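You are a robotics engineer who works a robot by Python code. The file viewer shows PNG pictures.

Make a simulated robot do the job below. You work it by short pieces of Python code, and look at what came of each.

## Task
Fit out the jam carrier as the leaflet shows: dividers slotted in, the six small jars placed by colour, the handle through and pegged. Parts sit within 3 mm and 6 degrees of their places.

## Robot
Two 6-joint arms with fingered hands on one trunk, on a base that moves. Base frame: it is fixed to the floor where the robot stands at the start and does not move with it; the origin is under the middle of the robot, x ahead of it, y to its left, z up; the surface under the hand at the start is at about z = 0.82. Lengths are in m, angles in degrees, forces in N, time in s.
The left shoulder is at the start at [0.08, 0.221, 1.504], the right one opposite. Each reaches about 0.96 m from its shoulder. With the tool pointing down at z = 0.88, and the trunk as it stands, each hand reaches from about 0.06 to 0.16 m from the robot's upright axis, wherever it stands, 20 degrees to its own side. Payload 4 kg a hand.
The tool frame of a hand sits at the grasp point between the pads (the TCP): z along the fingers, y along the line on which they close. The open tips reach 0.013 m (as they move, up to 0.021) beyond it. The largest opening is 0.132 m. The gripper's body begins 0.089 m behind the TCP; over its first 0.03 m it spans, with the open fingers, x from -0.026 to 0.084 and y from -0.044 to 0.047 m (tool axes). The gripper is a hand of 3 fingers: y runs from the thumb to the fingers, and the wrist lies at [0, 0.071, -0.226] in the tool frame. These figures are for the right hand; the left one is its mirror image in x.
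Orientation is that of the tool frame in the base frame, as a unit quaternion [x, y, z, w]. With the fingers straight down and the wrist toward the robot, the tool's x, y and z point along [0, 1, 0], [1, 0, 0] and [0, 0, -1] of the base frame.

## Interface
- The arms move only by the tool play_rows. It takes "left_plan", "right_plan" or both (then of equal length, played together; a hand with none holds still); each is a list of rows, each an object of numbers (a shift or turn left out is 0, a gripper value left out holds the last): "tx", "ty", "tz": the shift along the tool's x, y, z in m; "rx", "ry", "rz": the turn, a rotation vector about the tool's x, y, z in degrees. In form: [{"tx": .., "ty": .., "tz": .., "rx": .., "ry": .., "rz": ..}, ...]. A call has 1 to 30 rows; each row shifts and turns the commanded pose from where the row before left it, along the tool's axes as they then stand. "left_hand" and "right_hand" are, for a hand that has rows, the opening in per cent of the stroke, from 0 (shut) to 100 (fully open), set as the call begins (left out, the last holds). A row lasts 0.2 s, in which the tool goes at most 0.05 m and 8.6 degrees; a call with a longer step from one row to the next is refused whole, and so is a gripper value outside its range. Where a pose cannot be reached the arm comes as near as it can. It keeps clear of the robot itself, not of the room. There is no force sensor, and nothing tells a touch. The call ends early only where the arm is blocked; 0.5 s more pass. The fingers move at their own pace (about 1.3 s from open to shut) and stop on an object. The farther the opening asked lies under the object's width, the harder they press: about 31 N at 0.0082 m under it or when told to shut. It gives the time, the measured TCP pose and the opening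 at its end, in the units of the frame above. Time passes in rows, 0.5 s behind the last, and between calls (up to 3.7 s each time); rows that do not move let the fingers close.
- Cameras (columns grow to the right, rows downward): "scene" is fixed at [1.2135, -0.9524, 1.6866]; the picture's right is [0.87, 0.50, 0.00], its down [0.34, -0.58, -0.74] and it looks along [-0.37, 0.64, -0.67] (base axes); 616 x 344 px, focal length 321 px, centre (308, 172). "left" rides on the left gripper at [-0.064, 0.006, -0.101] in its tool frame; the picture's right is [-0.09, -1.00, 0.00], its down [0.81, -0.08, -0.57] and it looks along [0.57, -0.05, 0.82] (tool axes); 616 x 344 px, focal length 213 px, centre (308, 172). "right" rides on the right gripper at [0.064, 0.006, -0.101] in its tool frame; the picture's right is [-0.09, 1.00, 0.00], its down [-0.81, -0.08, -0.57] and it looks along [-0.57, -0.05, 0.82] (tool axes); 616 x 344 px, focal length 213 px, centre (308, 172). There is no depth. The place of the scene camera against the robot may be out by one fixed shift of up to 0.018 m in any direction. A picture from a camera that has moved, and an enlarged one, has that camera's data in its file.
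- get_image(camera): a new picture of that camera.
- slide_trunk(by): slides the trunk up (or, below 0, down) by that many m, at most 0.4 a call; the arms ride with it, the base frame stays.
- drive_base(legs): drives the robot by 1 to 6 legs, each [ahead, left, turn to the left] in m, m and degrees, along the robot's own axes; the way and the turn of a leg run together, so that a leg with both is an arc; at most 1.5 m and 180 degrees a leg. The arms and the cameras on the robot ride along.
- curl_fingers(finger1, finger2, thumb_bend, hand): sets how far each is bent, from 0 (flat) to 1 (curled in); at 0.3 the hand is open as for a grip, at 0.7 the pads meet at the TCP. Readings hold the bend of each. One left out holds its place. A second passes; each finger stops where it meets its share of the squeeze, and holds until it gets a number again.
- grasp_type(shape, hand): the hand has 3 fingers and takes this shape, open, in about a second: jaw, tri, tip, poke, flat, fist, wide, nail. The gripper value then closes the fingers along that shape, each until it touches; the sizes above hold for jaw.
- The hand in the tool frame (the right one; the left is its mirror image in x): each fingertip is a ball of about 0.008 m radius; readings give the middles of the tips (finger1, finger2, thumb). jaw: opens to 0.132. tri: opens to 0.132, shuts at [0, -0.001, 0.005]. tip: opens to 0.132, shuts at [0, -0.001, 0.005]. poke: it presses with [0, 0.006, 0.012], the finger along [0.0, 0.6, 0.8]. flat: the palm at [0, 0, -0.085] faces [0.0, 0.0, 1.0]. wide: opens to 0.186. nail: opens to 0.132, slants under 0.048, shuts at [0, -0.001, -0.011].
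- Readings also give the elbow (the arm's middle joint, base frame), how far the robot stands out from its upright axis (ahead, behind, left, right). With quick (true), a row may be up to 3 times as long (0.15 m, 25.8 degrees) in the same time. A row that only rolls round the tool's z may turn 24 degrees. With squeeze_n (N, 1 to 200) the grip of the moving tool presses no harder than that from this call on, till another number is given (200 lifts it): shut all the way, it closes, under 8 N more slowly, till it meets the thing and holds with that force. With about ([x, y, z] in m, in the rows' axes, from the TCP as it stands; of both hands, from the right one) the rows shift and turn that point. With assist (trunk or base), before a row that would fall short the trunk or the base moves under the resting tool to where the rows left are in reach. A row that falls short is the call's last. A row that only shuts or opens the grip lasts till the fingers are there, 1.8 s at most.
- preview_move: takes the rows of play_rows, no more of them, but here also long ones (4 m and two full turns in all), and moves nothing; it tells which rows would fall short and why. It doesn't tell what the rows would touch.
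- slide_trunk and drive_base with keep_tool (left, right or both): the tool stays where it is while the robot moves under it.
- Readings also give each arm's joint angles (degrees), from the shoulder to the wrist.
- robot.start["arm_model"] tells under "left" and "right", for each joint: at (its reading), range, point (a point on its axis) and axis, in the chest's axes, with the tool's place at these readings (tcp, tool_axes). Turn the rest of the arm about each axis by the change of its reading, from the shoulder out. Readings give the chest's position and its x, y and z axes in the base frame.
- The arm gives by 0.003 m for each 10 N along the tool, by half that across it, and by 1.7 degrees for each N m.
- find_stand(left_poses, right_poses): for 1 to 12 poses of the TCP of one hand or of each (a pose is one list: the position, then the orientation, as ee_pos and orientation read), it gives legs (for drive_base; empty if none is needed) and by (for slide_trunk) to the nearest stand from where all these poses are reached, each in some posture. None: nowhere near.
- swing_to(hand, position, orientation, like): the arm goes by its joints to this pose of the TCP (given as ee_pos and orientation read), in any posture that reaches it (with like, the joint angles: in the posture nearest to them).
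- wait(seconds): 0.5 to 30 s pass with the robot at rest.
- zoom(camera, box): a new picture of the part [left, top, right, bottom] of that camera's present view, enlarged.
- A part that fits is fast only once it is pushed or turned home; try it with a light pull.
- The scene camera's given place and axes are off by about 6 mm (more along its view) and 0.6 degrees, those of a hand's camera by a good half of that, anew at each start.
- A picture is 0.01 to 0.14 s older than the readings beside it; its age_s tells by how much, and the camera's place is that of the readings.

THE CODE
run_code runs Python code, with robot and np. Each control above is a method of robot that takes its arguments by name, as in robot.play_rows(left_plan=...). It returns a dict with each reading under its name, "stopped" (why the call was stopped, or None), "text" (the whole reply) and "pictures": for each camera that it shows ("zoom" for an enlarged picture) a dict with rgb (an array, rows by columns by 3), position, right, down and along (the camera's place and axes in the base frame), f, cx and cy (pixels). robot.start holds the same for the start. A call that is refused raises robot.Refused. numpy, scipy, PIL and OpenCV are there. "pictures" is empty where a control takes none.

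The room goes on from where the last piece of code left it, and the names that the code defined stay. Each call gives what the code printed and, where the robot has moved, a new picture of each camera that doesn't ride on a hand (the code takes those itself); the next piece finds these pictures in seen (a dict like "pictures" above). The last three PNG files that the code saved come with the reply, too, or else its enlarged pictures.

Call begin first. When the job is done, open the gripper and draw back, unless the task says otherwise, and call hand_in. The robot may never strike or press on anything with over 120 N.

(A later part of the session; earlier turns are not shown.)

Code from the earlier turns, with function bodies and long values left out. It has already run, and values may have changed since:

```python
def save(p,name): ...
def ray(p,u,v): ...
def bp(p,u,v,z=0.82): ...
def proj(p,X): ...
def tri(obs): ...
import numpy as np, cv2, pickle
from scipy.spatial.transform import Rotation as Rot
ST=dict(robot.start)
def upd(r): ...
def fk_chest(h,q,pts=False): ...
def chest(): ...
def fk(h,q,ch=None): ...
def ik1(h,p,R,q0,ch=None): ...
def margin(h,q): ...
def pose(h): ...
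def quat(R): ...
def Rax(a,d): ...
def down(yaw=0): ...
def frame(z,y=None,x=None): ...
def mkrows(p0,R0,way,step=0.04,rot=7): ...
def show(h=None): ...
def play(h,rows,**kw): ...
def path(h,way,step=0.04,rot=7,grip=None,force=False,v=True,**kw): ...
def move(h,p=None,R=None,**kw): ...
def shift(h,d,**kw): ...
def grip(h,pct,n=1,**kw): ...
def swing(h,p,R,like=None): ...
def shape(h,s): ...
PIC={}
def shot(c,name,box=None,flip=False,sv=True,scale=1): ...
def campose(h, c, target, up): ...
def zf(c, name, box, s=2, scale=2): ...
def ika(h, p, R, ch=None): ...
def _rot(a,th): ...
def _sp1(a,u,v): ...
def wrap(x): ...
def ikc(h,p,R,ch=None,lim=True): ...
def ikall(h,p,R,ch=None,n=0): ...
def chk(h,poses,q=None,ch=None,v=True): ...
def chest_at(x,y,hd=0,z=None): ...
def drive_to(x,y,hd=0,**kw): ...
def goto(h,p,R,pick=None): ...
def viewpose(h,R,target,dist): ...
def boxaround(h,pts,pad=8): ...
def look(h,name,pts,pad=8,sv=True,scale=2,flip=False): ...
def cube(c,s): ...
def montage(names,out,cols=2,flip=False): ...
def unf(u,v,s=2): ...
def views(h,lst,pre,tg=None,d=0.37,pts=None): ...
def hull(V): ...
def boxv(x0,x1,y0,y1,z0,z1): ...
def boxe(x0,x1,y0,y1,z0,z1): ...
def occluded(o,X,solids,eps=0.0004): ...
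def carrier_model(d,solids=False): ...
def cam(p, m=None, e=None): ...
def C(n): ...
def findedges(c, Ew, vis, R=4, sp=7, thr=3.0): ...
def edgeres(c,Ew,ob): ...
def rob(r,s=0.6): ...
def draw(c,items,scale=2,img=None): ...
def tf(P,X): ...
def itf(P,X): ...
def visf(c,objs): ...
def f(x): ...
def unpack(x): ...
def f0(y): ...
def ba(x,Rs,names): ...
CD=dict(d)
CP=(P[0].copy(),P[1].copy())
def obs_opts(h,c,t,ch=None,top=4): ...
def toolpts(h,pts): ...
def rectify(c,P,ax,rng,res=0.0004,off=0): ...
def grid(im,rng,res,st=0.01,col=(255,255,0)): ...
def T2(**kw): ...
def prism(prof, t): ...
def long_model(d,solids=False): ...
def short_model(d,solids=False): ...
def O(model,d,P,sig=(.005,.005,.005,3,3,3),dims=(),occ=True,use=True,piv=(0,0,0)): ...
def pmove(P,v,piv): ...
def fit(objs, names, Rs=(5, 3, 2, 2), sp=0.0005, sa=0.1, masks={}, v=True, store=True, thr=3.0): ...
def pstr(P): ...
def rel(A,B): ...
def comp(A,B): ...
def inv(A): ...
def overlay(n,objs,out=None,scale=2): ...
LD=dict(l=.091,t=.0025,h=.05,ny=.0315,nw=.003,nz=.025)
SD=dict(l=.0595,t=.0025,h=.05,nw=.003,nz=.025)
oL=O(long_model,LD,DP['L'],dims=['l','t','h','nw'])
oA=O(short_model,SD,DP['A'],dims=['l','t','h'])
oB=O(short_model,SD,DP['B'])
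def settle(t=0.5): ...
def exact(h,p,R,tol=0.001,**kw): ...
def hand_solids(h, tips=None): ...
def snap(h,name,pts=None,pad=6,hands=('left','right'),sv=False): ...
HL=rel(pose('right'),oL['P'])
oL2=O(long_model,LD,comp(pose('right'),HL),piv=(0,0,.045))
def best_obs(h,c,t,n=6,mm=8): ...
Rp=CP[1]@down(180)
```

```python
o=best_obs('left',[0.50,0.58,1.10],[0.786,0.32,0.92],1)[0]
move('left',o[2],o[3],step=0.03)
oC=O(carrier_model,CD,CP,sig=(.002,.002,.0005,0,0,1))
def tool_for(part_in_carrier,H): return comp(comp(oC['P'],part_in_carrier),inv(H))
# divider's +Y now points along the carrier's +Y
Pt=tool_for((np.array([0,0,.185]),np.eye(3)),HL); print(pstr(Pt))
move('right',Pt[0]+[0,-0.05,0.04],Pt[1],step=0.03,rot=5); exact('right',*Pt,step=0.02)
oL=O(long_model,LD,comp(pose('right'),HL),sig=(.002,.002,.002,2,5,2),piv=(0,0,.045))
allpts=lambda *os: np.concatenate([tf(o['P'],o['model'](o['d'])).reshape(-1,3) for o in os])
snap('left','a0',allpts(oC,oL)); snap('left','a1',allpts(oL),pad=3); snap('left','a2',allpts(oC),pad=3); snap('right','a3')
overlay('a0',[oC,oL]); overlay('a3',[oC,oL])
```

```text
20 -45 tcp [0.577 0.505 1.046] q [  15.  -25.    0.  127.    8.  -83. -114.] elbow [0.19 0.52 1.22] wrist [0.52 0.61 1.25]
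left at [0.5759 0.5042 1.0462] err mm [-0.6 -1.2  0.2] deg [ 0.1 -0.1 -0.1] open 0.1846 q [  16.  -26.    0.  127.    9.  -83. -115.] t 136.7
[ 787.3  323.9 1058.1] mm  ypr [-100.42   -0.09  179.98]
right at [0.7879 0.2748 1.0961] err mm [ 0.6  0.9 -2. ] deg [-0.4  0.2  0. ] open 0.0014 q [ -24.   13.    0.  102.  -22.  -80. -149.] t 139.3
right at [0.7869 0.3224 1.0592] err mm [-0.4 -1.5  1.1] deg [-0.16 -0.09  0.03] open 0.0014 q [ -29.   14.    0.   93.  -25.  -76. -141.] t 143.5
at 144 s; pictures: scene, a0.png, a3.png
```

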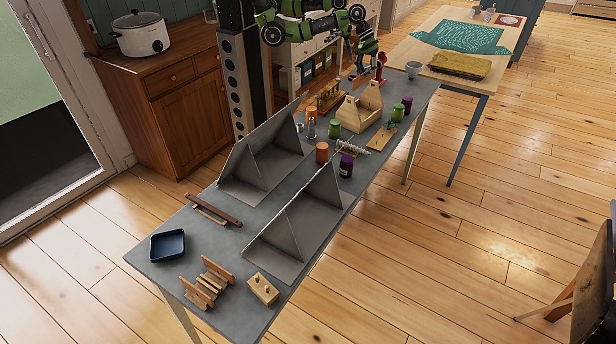

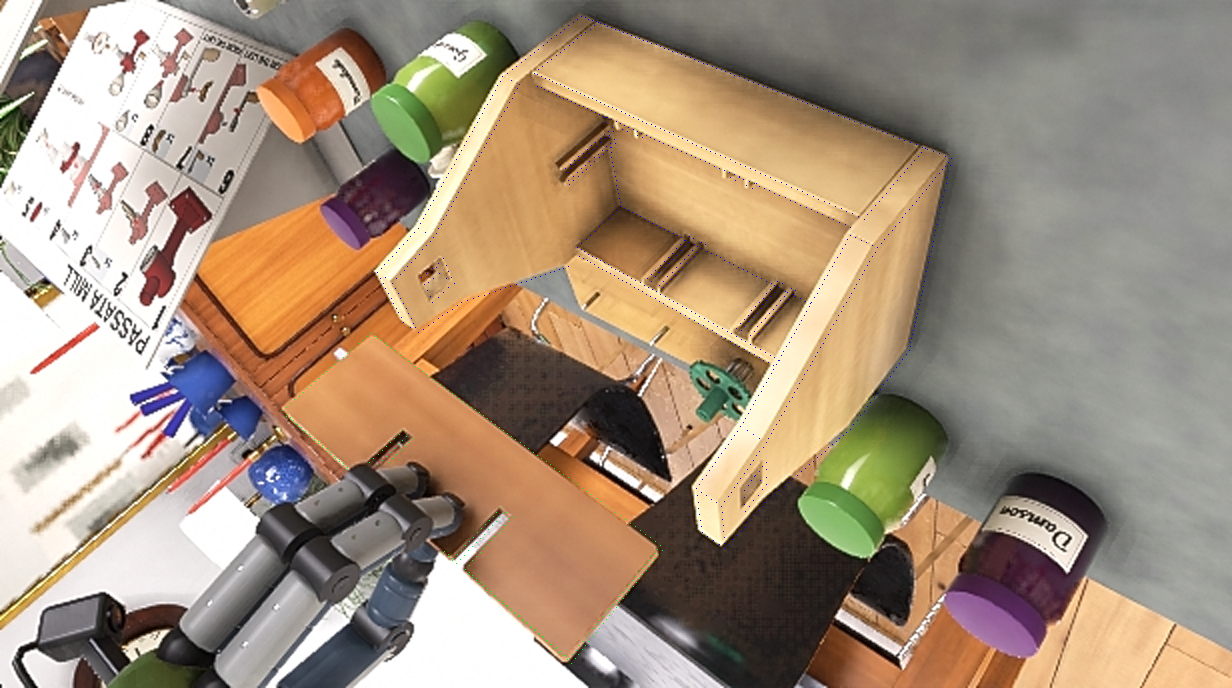

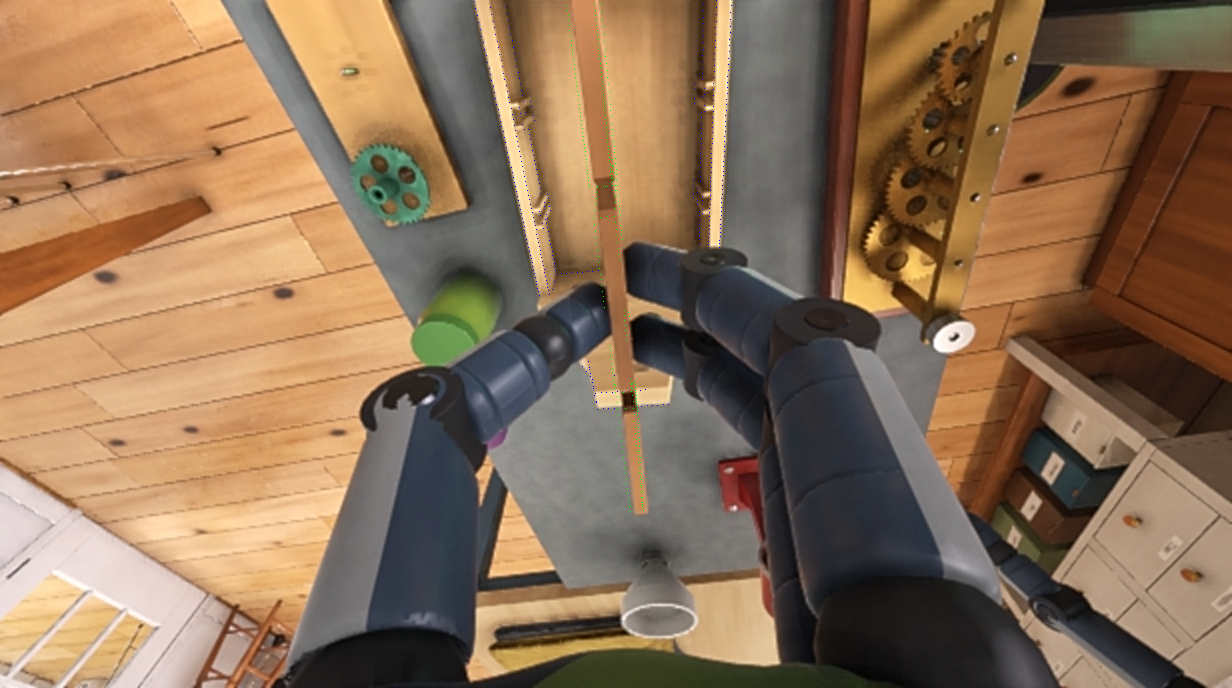

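```python
src=open('/workdir/lib7.py').read()
src=src.replace("    sig=np.r_[np.concatenate([o['sig'] for o in objs]),[.003]*len(dk),np.tile([sp]*3+[np.radians(sa)]*3,len(names))]",
"    keys=[(PIC[n]['cam'],)+tuple(np.round(PIC[n]['position'],5)) for n in names]; uk=list(dict.fromkeys(keys)); gi=[uk.index(k) for k in keys]\n    sig=np.r_[np.concatenate([o['sig'] for o in objs]),[.003]*len(dk),np.concatenate([np.array([sp]*3+[np.radians(sa)]*3)*(8 if k[0]=='scene' else 1) for k in uk])]")
src=src.replace("x[no+len(dk):].reshape(-1,6)","x[no+len(dk):].reshape(-1,6)[gi]")
open('/workdir/lib7.py','w').write(src); exec(src)
def allpts(*os): return np.concatenate([tf(o['P'],o['model'](o['d'])).reshape(-1,3) for o in os])
oC['sig']=np.array([.001,.001,.0005,0,0,.3])
oL['dims']=['nz']
fit([oC,oL],['a0','a1','a2','a3'],sp=.0008,sa=.12); oL['dims']=[]
print('in carrier',pstr(rel(oC['P'],oL['P'])),'ends',tf(rel(oC['P'],oL['P']),[[0,LD['l'],0],[0,-LD['l'],0]])*1000)
print([PIC[n]['e']*1000 for n in ('a0','a3')])
overlay('a1',[oC,oL]); overlay('a3',[oC,oL])
```

```text
fit [('a0', 455, 0.19), ('a1', 312, 0.3), ('a2', 521, 0.2), ('a3', 235, 0.19)] {'nz': 26.55}
   carrier_model [786.3 319.3 822.1] mm  ypr [-10.25   0.     0.  ] sd [0.51 0.53 0.38 0.   0.   0.08]
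   long_model [ 786.7  320.  1008.9] mm  ypr [-9.72 -2.28  0.54] sd [0.5  0.53 0.38 0.04 0.14 0.09]
in carrier [  0.2   0.8 186.8] mm  ypr [ 0.53 -2.28  0.54] ends [[ -0.6701  91.9775 187.6681]
 [  1.0865 -90.4734 185.9396]]
[array([ 0.1964,  0.8667,  0.5897,  0.2296,  0.6325, -0.6833]), array([ 0.8594, -0.052 ,  0.7932,  0.1452, -2.2188, -3.3312])]
at 144 s; pictures: a1.png, a3.png
```

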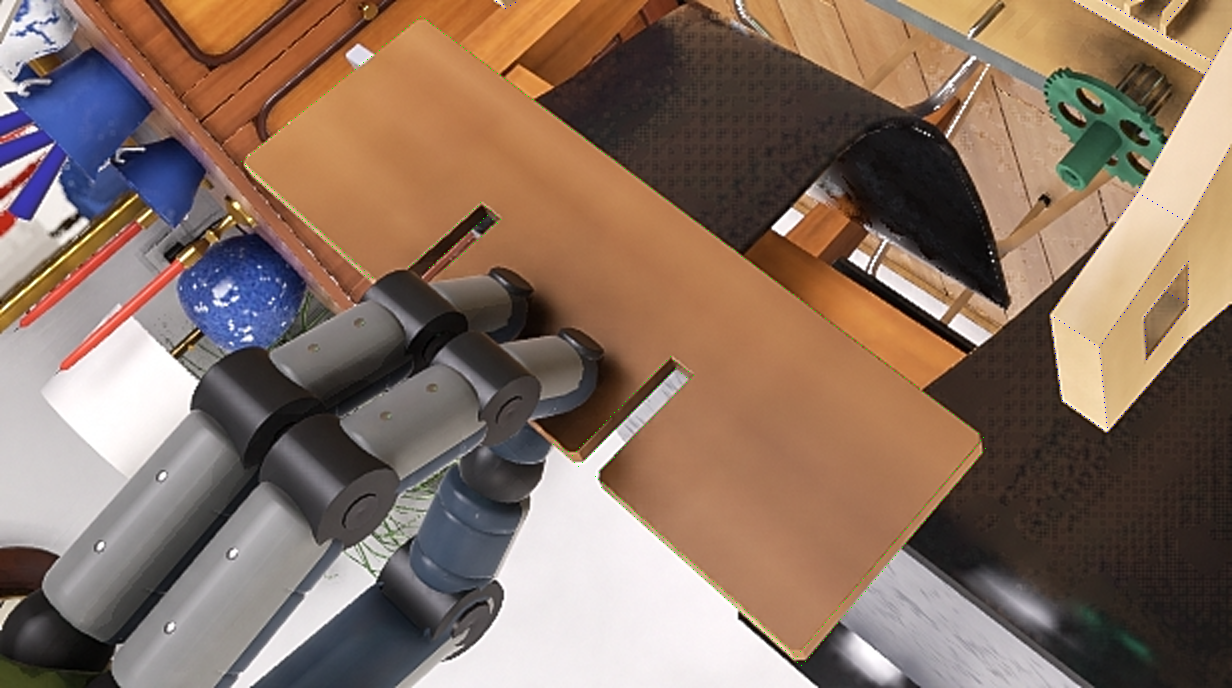

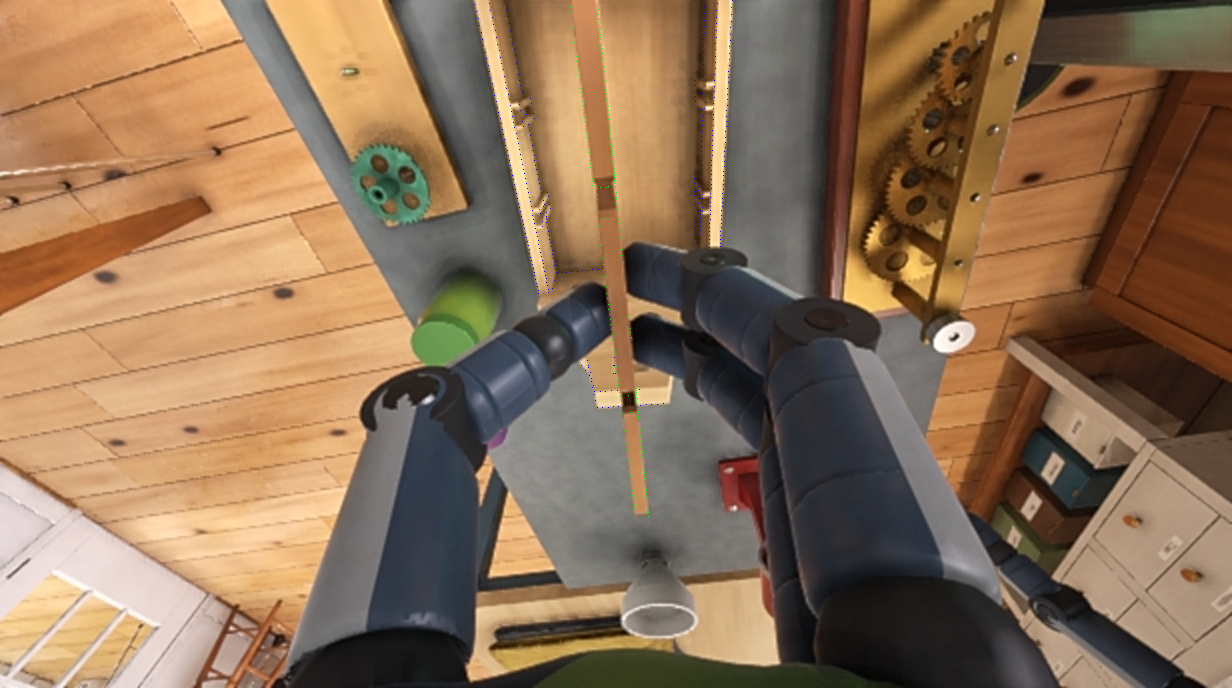

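```python
lib9=r'''
def bring(h,o,targets,ref=None,**kw):
    # move the held part o through poses given in the frame ref (default: carrier); purely relative motion
    ref=oC['P'] if ref is None else ref; T=pose(h); H=rel(T,o['P']); way=[comp(comp(ref,(np.array(p,float),R)),inv(H)) for p,R in targets]
    r=path(h,way,v=False,**kw); settle(); o['P']=comp(way[-1],H); p,R=pose(h)
    print(h,'reading-aim mm',((p-way[-1][0])*1000).round(1),'deg',np.degrees(Rot.from_matrix(R@way[-1][1].T).as_rotvec()).round(1),'open',ST[h+'_opening'],'q',np.round(ST[h+'_joint angles']),'t',ST['t']); return r
I3=np.eye(3); CNT=[0]
def measure(h,o,others=(),obs=None,Rs=(5,3,2,2),sp=.001,own=True,pts=None,ov=True):
    obs=obs or ('left' if h=='right' else 'right'); CNT[0]+=1; k='m%d'%CNT[0]; ns=[k+'a',k+'b']
    snap(obs,k+'a',allpts(oC,o),pad=3); snap(obs,k+'b',allpts(o) if pts is None else pts,pad=3)
    if own: snap(h,k+'c'); ns.append(k+'c')
    fit([oC,o]+list(others),ns,sp=sp,sa=.12,Rs=Rs,v=False); r=rel(oC['P'],o['P']); print(k,'in carrier',pstr(r),'| carrier',pstr(oC['P']))
    if ov:
        overlay(k+'b',[oC,o]+list(others),'ob')
        if own: overlay(k+'c',[oC,o]+list(others),'oc')
    return r
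'''
open('/workdir/lib9.py','w').write(lib9); exec(lib9)
bring('right',oL,[([0,0,.18],Rax('z',-12))],step=.01,rot=3)
measure('right',oL,ov=False)
bring('right',oL,[([0,0,.175],Rax('z',-12)),([0,0,.065],Rax('z',-12))],step=.01,rot=3)
r=measure('right',oL)
```

```text
right reading-aim mm [-0.2  0.3  0.2] deg [ 0.1  0.3 -0.3] open 0.0015 q [ -30.   17.    0.   88.  -30.  -82. -130.] t 145.5
m1 in carrier [  0.7  -1.5 179.9] mm  ypr [-12.14  -0.03  -0.42] | carrier [786.  318.8 822.1] mm  ypr [-10.25   0.     0.  ]
right reading-aim mm [-1.4  0.9 -0.4] deg [-0.2 -0.4  0.4] open 0.0015 q [ -30.   17.    0.   69.  -33.  -65. -119.] t 148.8
m2 in carrier [ 0.  -0.3 64.9] mm  ypr [-11.65   0.02  -0.19] | carrier [786.  318.8 822.1] mm  ypr [-10.26   0.     0.  ]
at 149 s; pictures: scene, ob.png, oc.png
```

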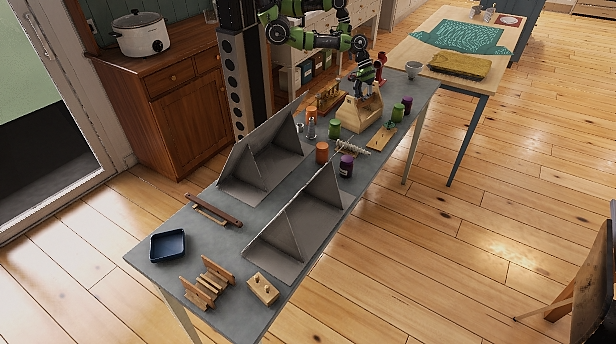

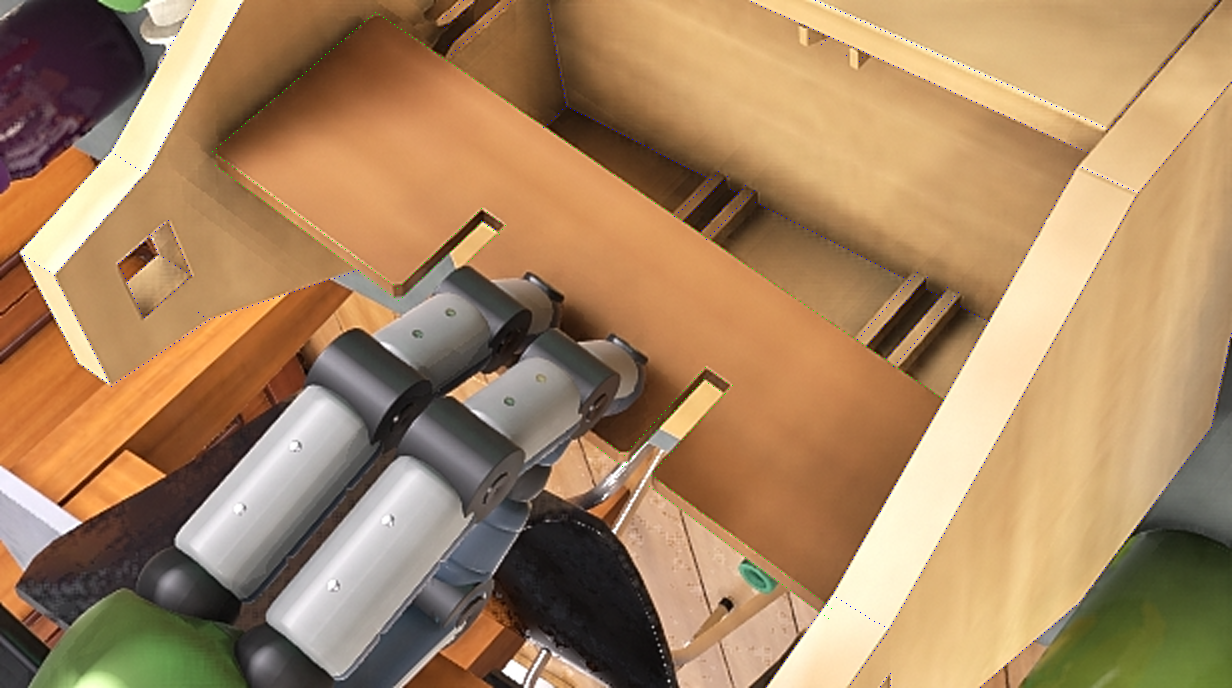

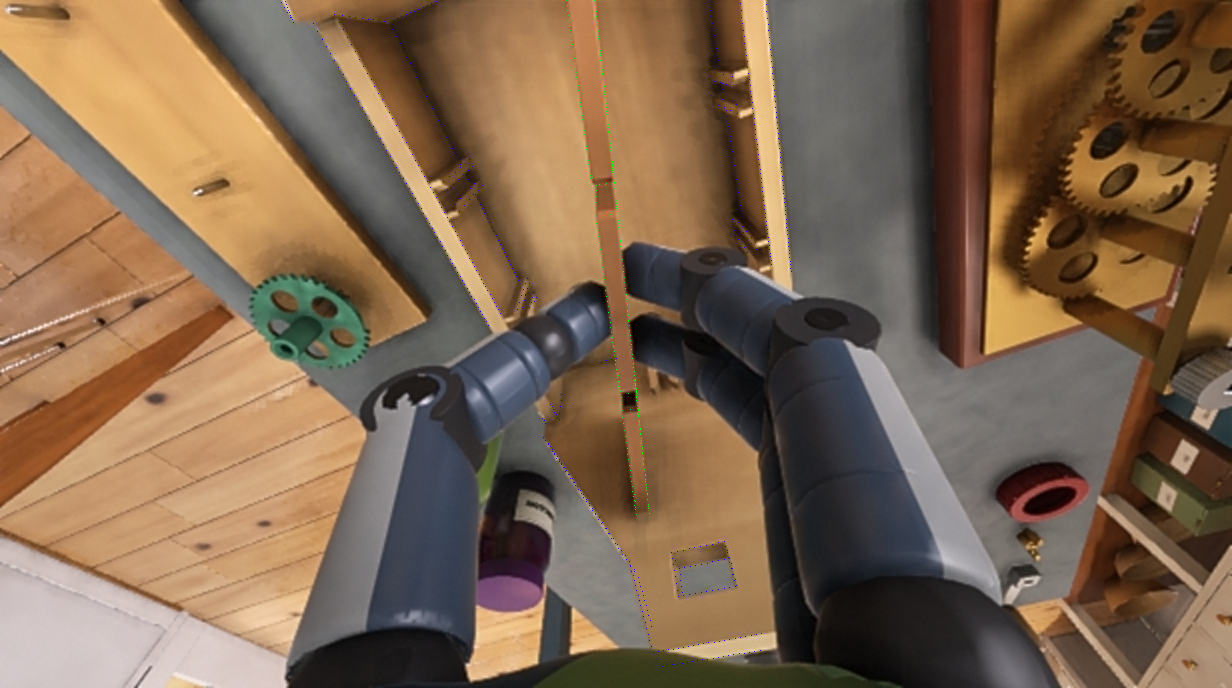

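```python
bring('right',oL,[([0,0,.063],I3),([0,0,.055],I3)],step=.004,rot=2)
r=measure('right',oL)
print(tf(r,[[0,LD['l'],0],[0,-LD['l'],0]])*1000)
```

```text
right reading-aim mm [ 0.6 -0.7 -0.8] deg [ 0.1  0.3 -0.4] open 0.0015 q [ -29.   15.    0.   70.  -28.  -58. -131.] t 151.2
m3 in carrier [-0.6  0.3 54.5] mm  ypr [-0.26  0.16  0.25] | carrier [785.7 318.8 822.1] mm  ypr [-10.27   0.     0.  ]
[[ -0.1447  91.5175  54.9218]
 [ -0.9818 -90.9463  54.1273]]
at 151 s; pictures: scene, ob.png, oc.png
```

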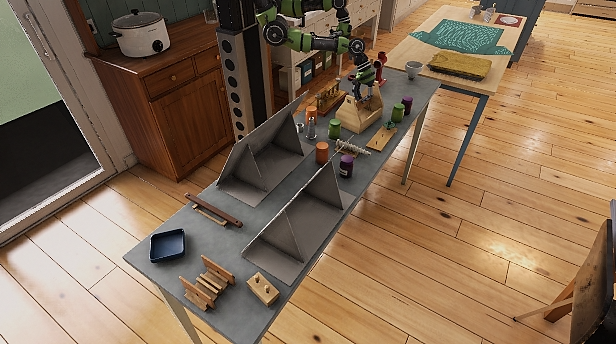

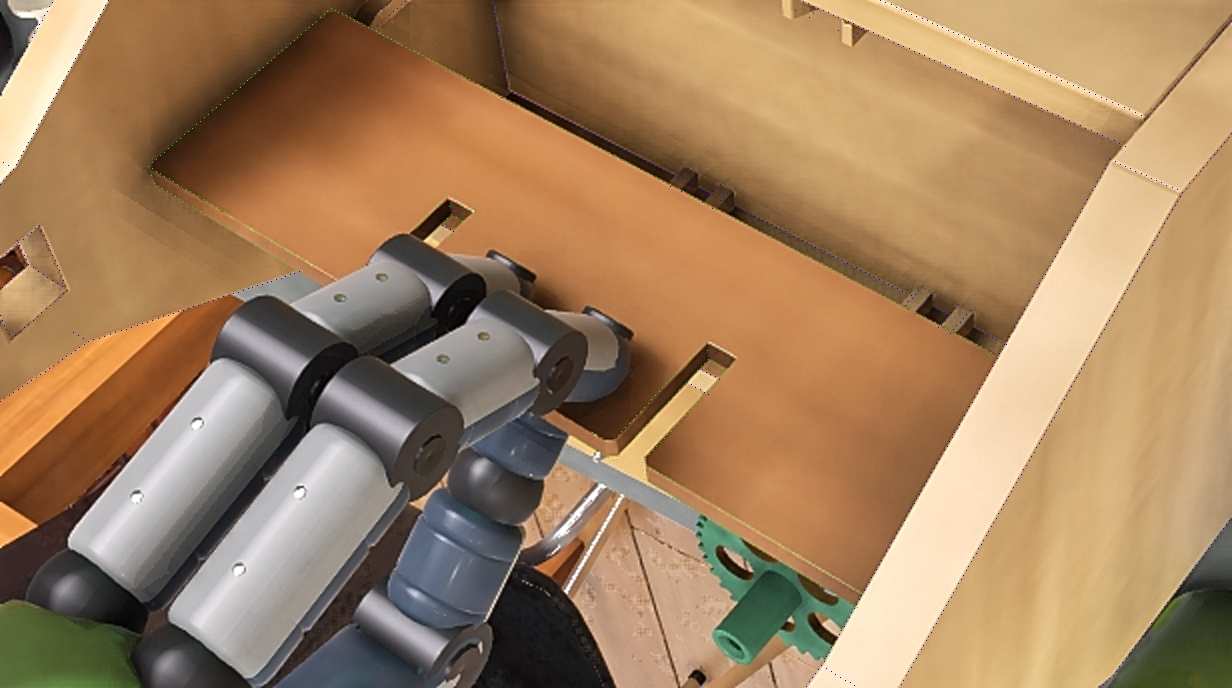

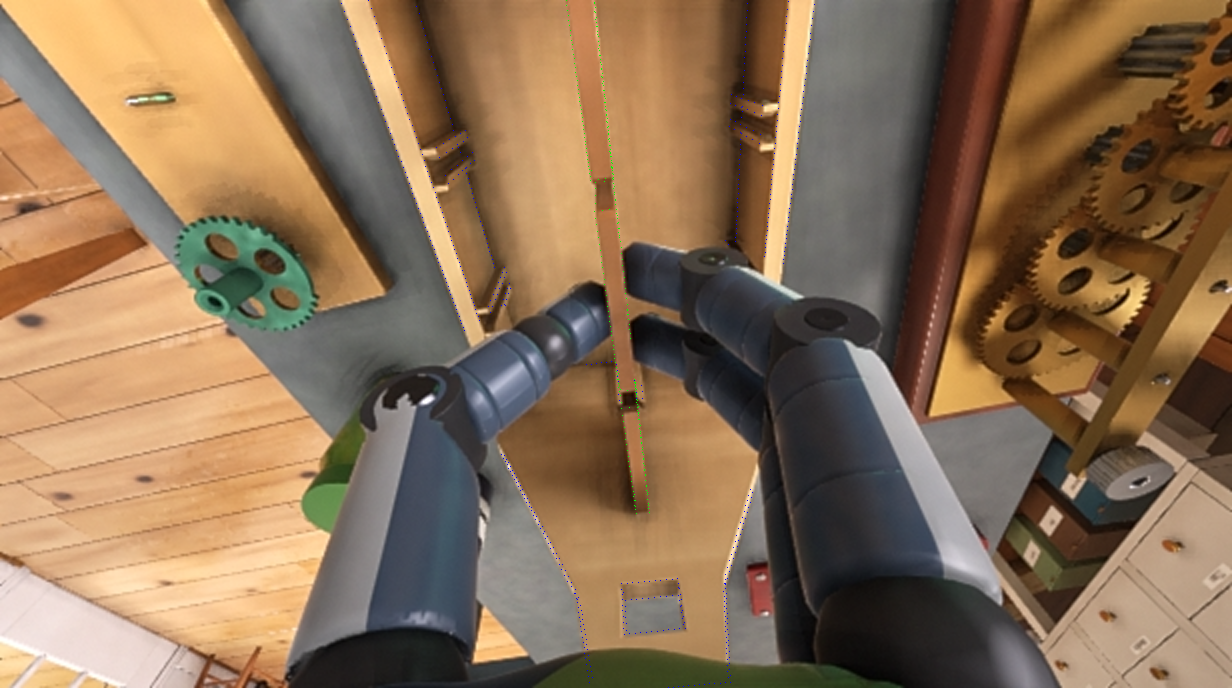

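```python
bring('right',oL,[([0,0,.051],I3),([0,0,.036],I3)],step=.002,rot=1)
r=measure('right',oL)
print(tf(r,[[0,LD['l'],0],[0,-LD['l'],0]])*1000, pstr(rel(pose('right'),oL['P'])))
```

```text
right reading-aim mm [ 0.3  1.4 -0.5] deg [-0.3 -0.1  0.2] open 0.0015 q [ -29.   16.    0.   65.  -29.  -54. -129.] t 154.1
m4 in carrier [ 0.3 -0.2 35.1] mm  ypr [-0.02  0.53 -0.53] | carrier [785.4 318.5 822. ] mm  ypr [-10.33   0.     0.  ]
[[  0.2688  91.0222  34.3036]
 [  0.2357 -91.4375  35.9944]] [ 5.8 -1.5 50.4] mm  ypr [ -90.61    1.53 -179.87]
at 154 s; pictures: scene, ob.png, oc.png
```

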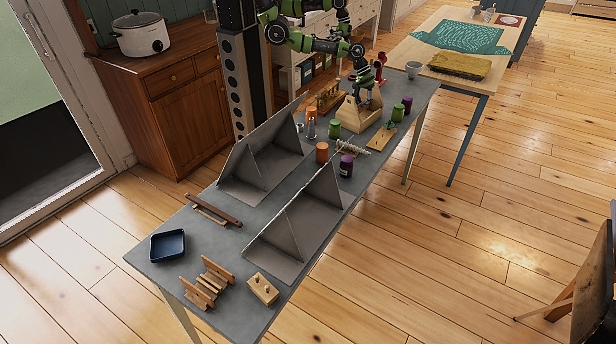

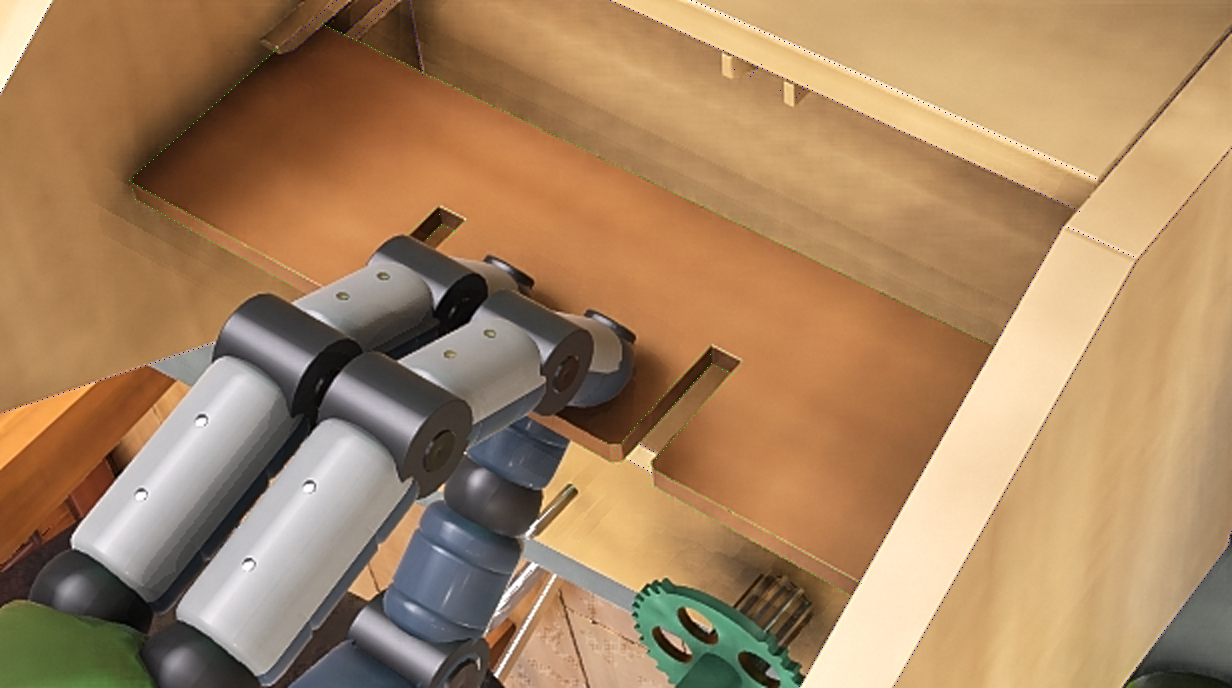

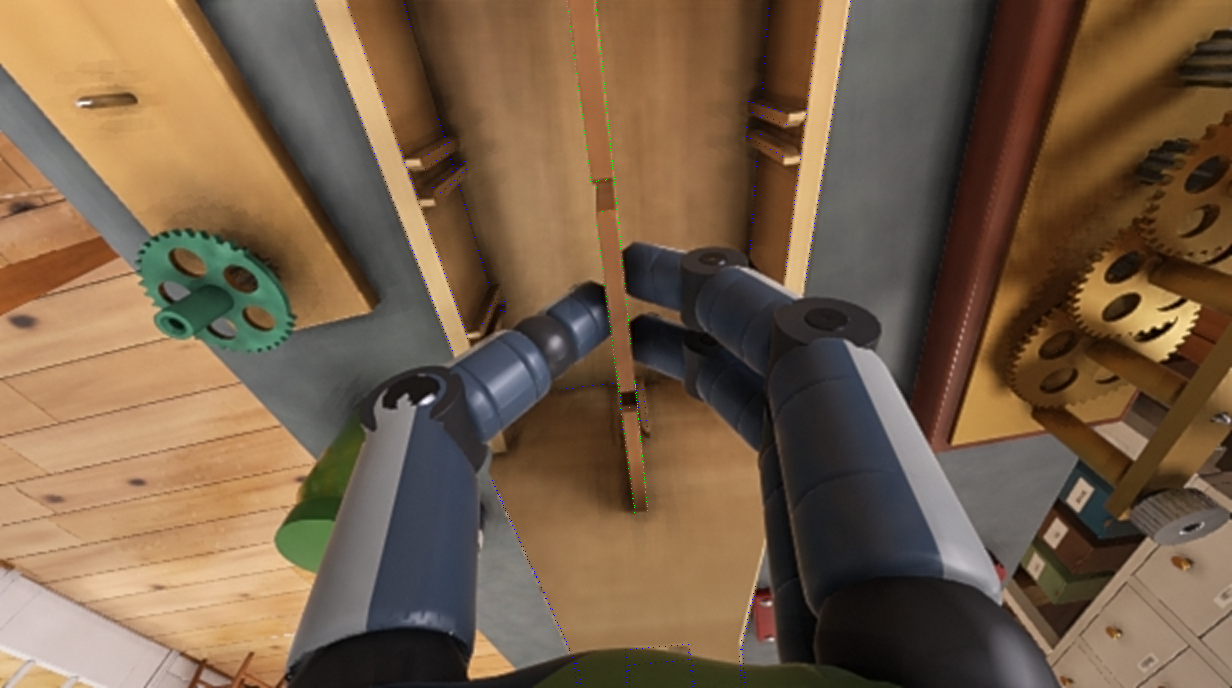

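```python
bring('right',oL,[([0,0,.020],I3)],step=.002,rot=1)
r=measure('right',oL,ov=False); print(pstr(rel(pose('right'),oL['P'])))
bring('right',oL,[([0,0,.0085],I3)],step=.002,rot=1)
r=measure('right',oL); print(pstr(rel(pose('right'),oL['P'])))
```

```text
right reading-aim mm [ 0.6 -2.4 -0.1] deg [ 0.2 -0.1 -0.1] open 0.0015 q [ -29.   16.    0.   62.  -31.  -51. -127.] t 156.6
m5 in carrier [ 0.1 -0.3 20.5] mm  ypr [ 0.09 -0.36  0.  ] | carrier [785.5 318.4 822. ] mm  ypr [-10.37   0.     0.  ]
[ 4.2 -0.7 49.8] mm  ypr [-90.75   1.82 179.96]
right reading-aim mm [0.3 0.6 1. ] deg [ 0.4  0.  -0. ] open 0.0015 q [ -29.   17.    0.   59.  -31.  -49. -125.] t 158.8
m6 in carrier [ 0.  -0.   8.4] mm  ypr [0.21 0.03 0.11] | carrier [785.9 318.7 822.1] mm  ypr [-10.32   0.     0.  ]
[ 4.9 -0.9 50.8] mm  ypr [-91.02   1.87 179.69]
at 159 s; pictures: scene, ob.png, oc.png
```

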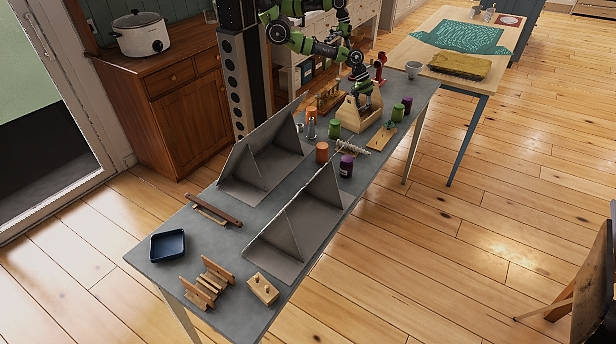

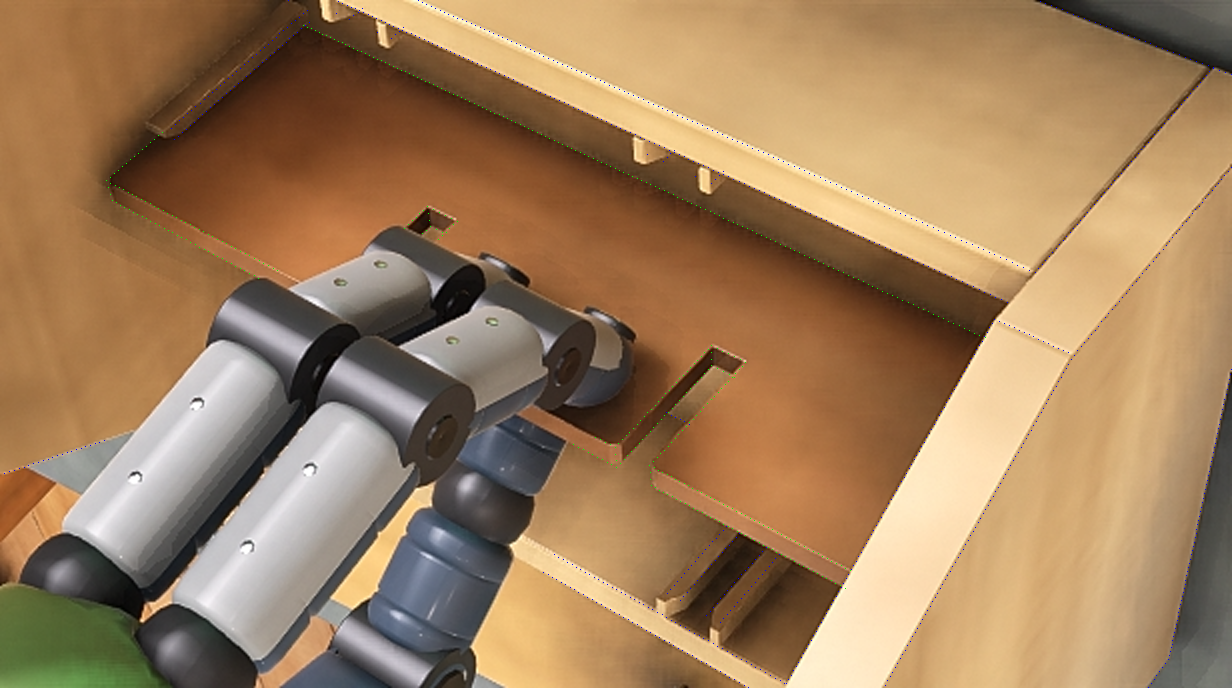

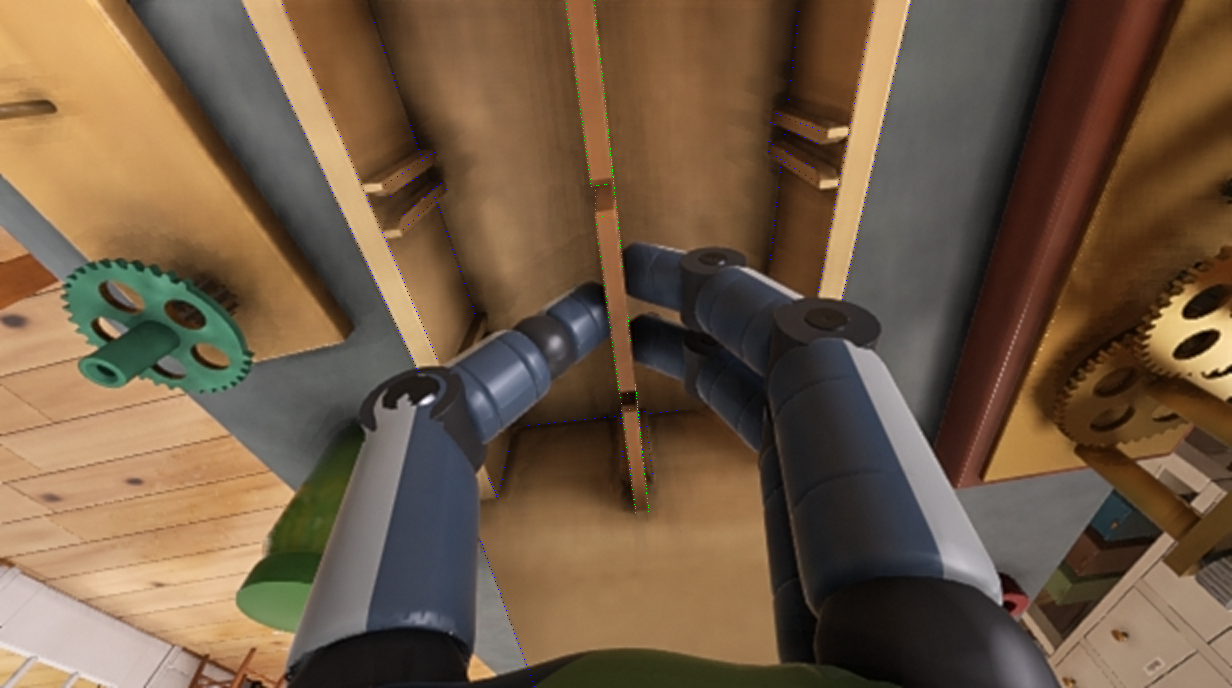

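```python
shift('right',[0,0,-0.0025],step=.001); settle()
grip('right',16); settle()
shift('right',[0,0,0.05],step=.01); shift('right',[0,0,0.09],step=.02); settle()
r=measure('right',oL)
```

```text
right at [0.7879 0.323  0.8808] err mm [0.4 0.1 2. ] deg [0. 0. 0.] open 0.0016 q [ -29.   18.    0.   58.  -31.  -49. -125.] t 159.6
right open 0.0215 bend [0.64, 0.64, 0.63] tips [[0.0125, 0.0181, 0.0053], [-0.012, 0.018, 0.0049], [-0.0005, -0.0197, 0.004]] None
right at [0.7862 0.3231 0.9294] err mm [-1.4  0.6  0.1] deg [0. 0. 0.] open 0.0216 q [ -29.   15.    0.   70.  -28.  -57. -131.] t 163.5
right at [0.7882 0.3236 1.0194] err mm [2.  0.5 0. ] deg [-0.  -0.2 -0. ] open 0.0216 q [ -29.   14.    0.   87.  -24.  -71. -138.] t 164.9
m7 in carrier [ 0.1 -0.1  8.1] mm  ypr [-0.01  0.28 -0.1 ] | carrier [785.9 318.6 822. ] mm  ypr [-10.3   0.    0. ]
at 165 s; pictures: scene, ob.png, oc.png
```

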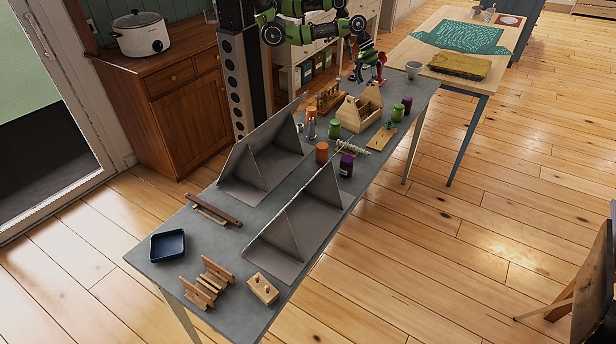

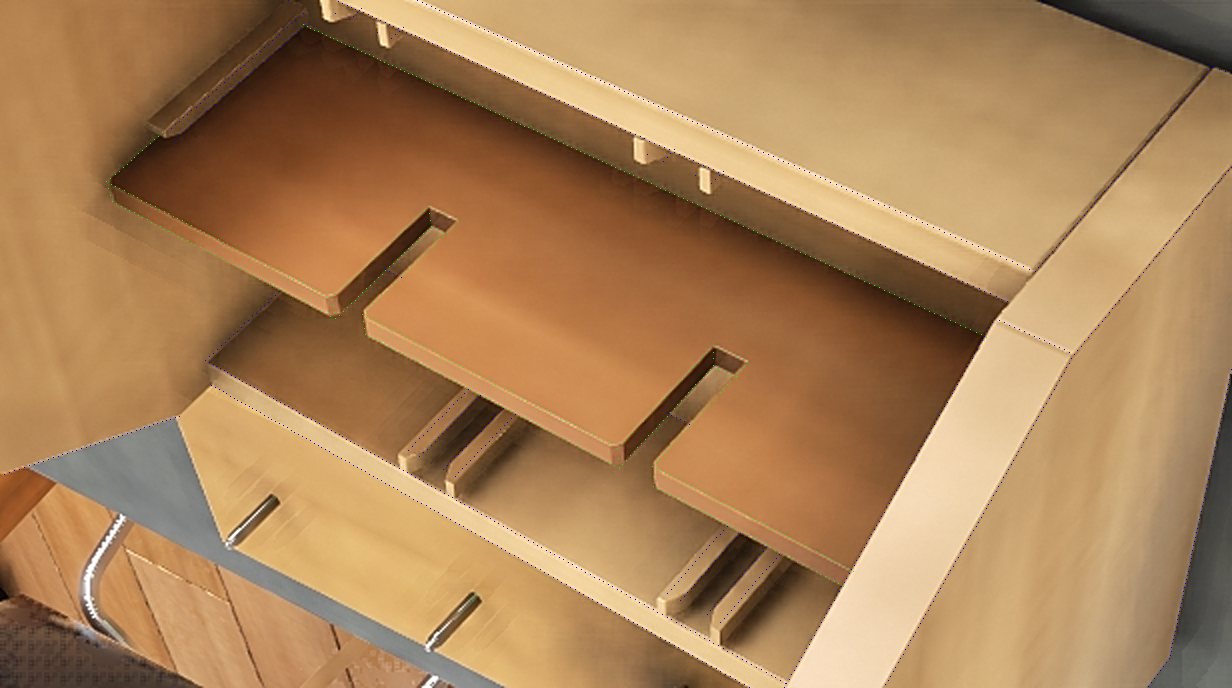

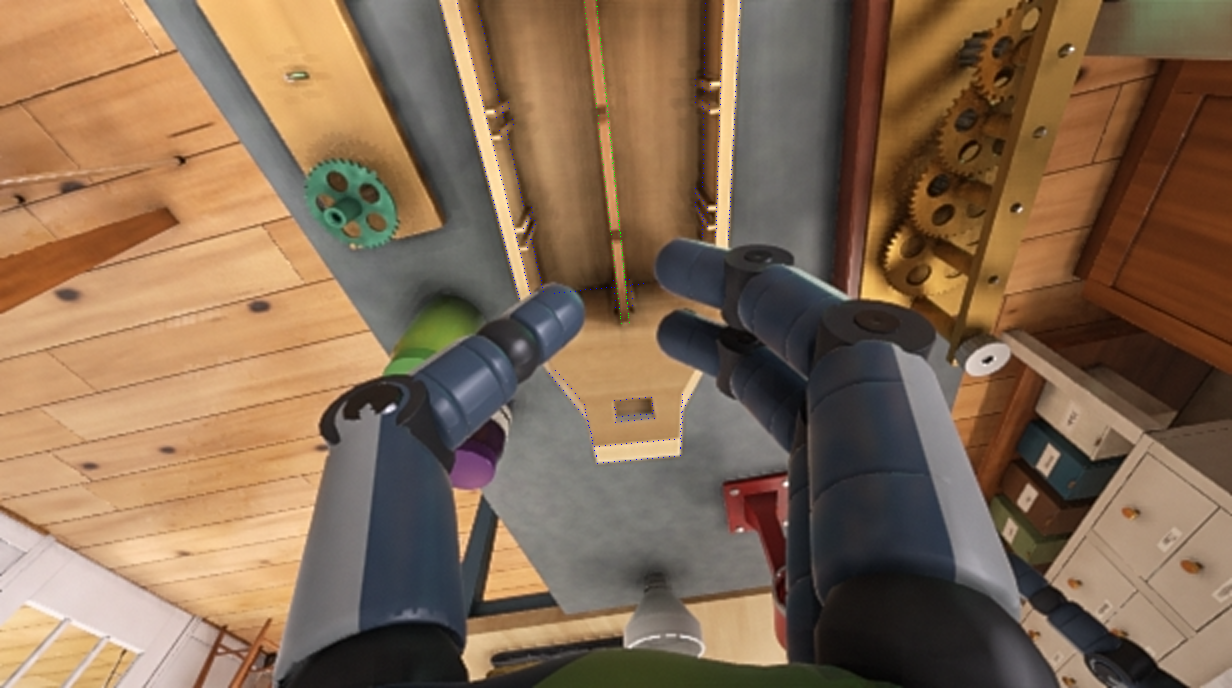

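```python
oLc=rel(oC['P'],oL['P'])
for b in ((0.2,-0.3),(0.2,-0.42),(0.15,-0.5)):
    for o in (oA,oB):
        print(b,[[ (int(margin('right',q)),int(q[6])) for q in ikc('right',o['P'][0]+[0,0,z],down(266.9),chest_at(*b)) if q[5]<0] for z in (.05,.09,.14)])
for Y in (-.0315,.0315):
    print(Y,[[np.round(q).tolist() for q in ikc('right',tf(CP,[0,Y,z]),CP[1]@down(270)) if q[5]<0] for z in (.058,.25)])
```

```text
(0.2, -0.3) [[], [(23, 56)], [(13, 63)]]
(0.2, -0.3) [[(31, 59)], [(22, 66)], [(14, 72)]]
(0.2, -0.42) [[(30, 64)], [(23, 70)], [(15, 76)]]
(0.2, -0.42) [[(34, 72)], [(27, 78)], [(20, 84)]]
(0.15, -0.5) [[(26, 67)], [(32, 75)], [(24, 82)]]
(0.15, -0.5) [[(28, 74)], [(37, 82)], [(29, 89)]]
-0.0315 [[[-14.0, 18.0, 0.0, 56.0, 41.0, -63.0, 99.0]], [[-14.0, 16.0, 0.0, 93.0, 36.0, -90.0, 120.0]]]
0.0315 [[[-20.0, 25.0, 0.0, 47.0, 42.0, -56.0, 101.0]], [[-20.0, 20.0, 0.0, 86.0, 34.0, -85.0, 124.0]]]
at 165 s; pictures: none, as the robot has not moved
```

```python
OBSL=(pose('left'))
print('easel corner',T2(rk0=(746,506),rk1=(830,427),rk2=(970,298)))
move('left',[0.66,0.60,1.2],down(-140))
path('right',[([0.78,0.30,1.10],down(165)),([0.72,0.08,1.17],down(140))])
goto('right',[0.74,0.04,1.17],down(235),pick=lambda s:s[5]<0)
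drive_to(0.20,-0.42); show()
```

```text
easel corner (array([ 0.7675, -0.573 ,  0.8179]), [[0.1, -0.0], [-0.2, 0.0], [0.1, 0.0]])
left at [0.6612 0.5991 1.2004] err mm [ 1.2 -0.9  0.4] deg [0.2 0.1 0.4] open 0.1846 q [   0.   -0.    0.  138.  -25. -104. -154.] t 168.1
right at [0.7203 0.0799 1.1706] err mm [ 0.3 -0.1  0.6] deg [ 0.  -0.1 -0.2] open 0.0216 q [  -3.    5.    0.  125.  -26.  -98. -148.] t 171.1
to [  18.   12.    0.  115.   40. -108.  127.] via [[0.807, 0.139, 1.205], [0.865, 0.08, 1.242], [0.832, 0.01, 1.203]]
None
right p [0.74   0.0399 1.1707] z [-0.001  0.003 -1.   ] y [-0.572 -0.82  -0.001] open 0.0216 q [  18.   12.    0.  116.   41. -109.  127.]
base [0.1976, -0.422, -1.0] None t 181.5
left p [ 0.6321 -0.1564  1.2003] z [-0.     0.004 -1.   ] y [-0.771 -0.637 -0.003] open 0.1846 q [   0.   -0.    0.  138.  -25. -104. -154.]
right p [ 0.7031 -0.7164  1.1697] z [-0.003  0.003 -1.   ] y [-0.583 -0.813 -0.001] open 0.0216 q [  18.   12.    0.  116.   41. -109.  127.]
at 182 s; pictures: scene
```

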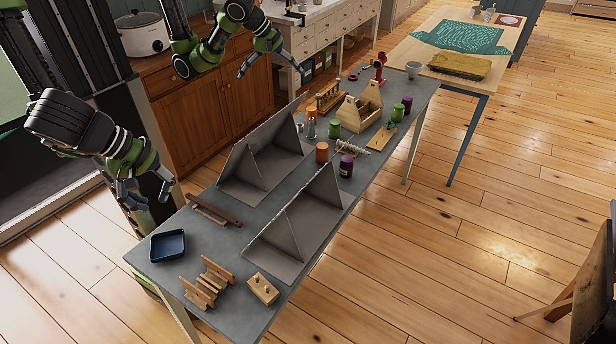

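```python
grip('right',14)
Rg=down(266.9); pg=tf(oA['P'],[0,0,SD['h']-0.004])
path('right',[([0.75,-0.74,1.04],down(245)),(pg+[0,0,0.085],Rg)],step=.03); settle()
snap('right','h0',np.r_[allpts(oA),allpts(oB)],pad=10)
move('right',pg+[0,0,0.035],Rg,step=.02); settle()
snap('right','h1',np.r_[allpts(oA),allpts(oB)],pad=10)
for o in (oA,oB): o['sig']=np.array([.003,.003,.001,.3,1,1]); o['dims']=[]
fit([oA,oB],['h0','h1'],sp=.0008); print(PIC['h0']['e']*1000,PIC['h1']['e']*1000)
overlay('h0',[oA,oB]); overlay('h1',[oA,oB])
```

```text
right open 0.0195 bend [0.64, 0.64, 0.64] tips [[0.0118, 0.0169, 0.0066], [-0.0119, 0.0175, 0.0056], [-0.0002, -0.0192, 0.0034]] None
right at [ 0.7568 -0.7382  0.9602] err mm [-0.5  0.1  0.5] deg [0.  0.5 0. ] open 0.02 q [ 18.  21.   0.  67.  39. -99.  76.] t 184.7
right at [ 0.7601 -0.7394  0.9114] err mm [ 2.8 -1.1  1.7] deg [ 0.1 -0.2 -0.2] open 0.02 q [ 18.  23.   0.  56.  38. -91.  70.] t 186.3
fit [('h0', 246, 0.28), ('h1', 244, 0.25)] {}
   short_model [ 757.  -738.6  825.2] mm  ypr [-93.29   0.51   0.04] sd [0.6  0.62 0.63 0.23 0.09 0.08]
   short_model [ 760.9 -657.6  822.6] mm  ypr [-93.05  -0.49   0.01] sd [0.66 0.61 0.72 0.15 0.17 0.12]
[ 0.0025 -0.0407 -0.2842  0.3413 -0.0162 -0.3487] [-0.0409  0.2629 -0.2117  0.1269 -0.4417  0.0423]
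at 187 s; pictures: scene, h0.png, h1.png
```

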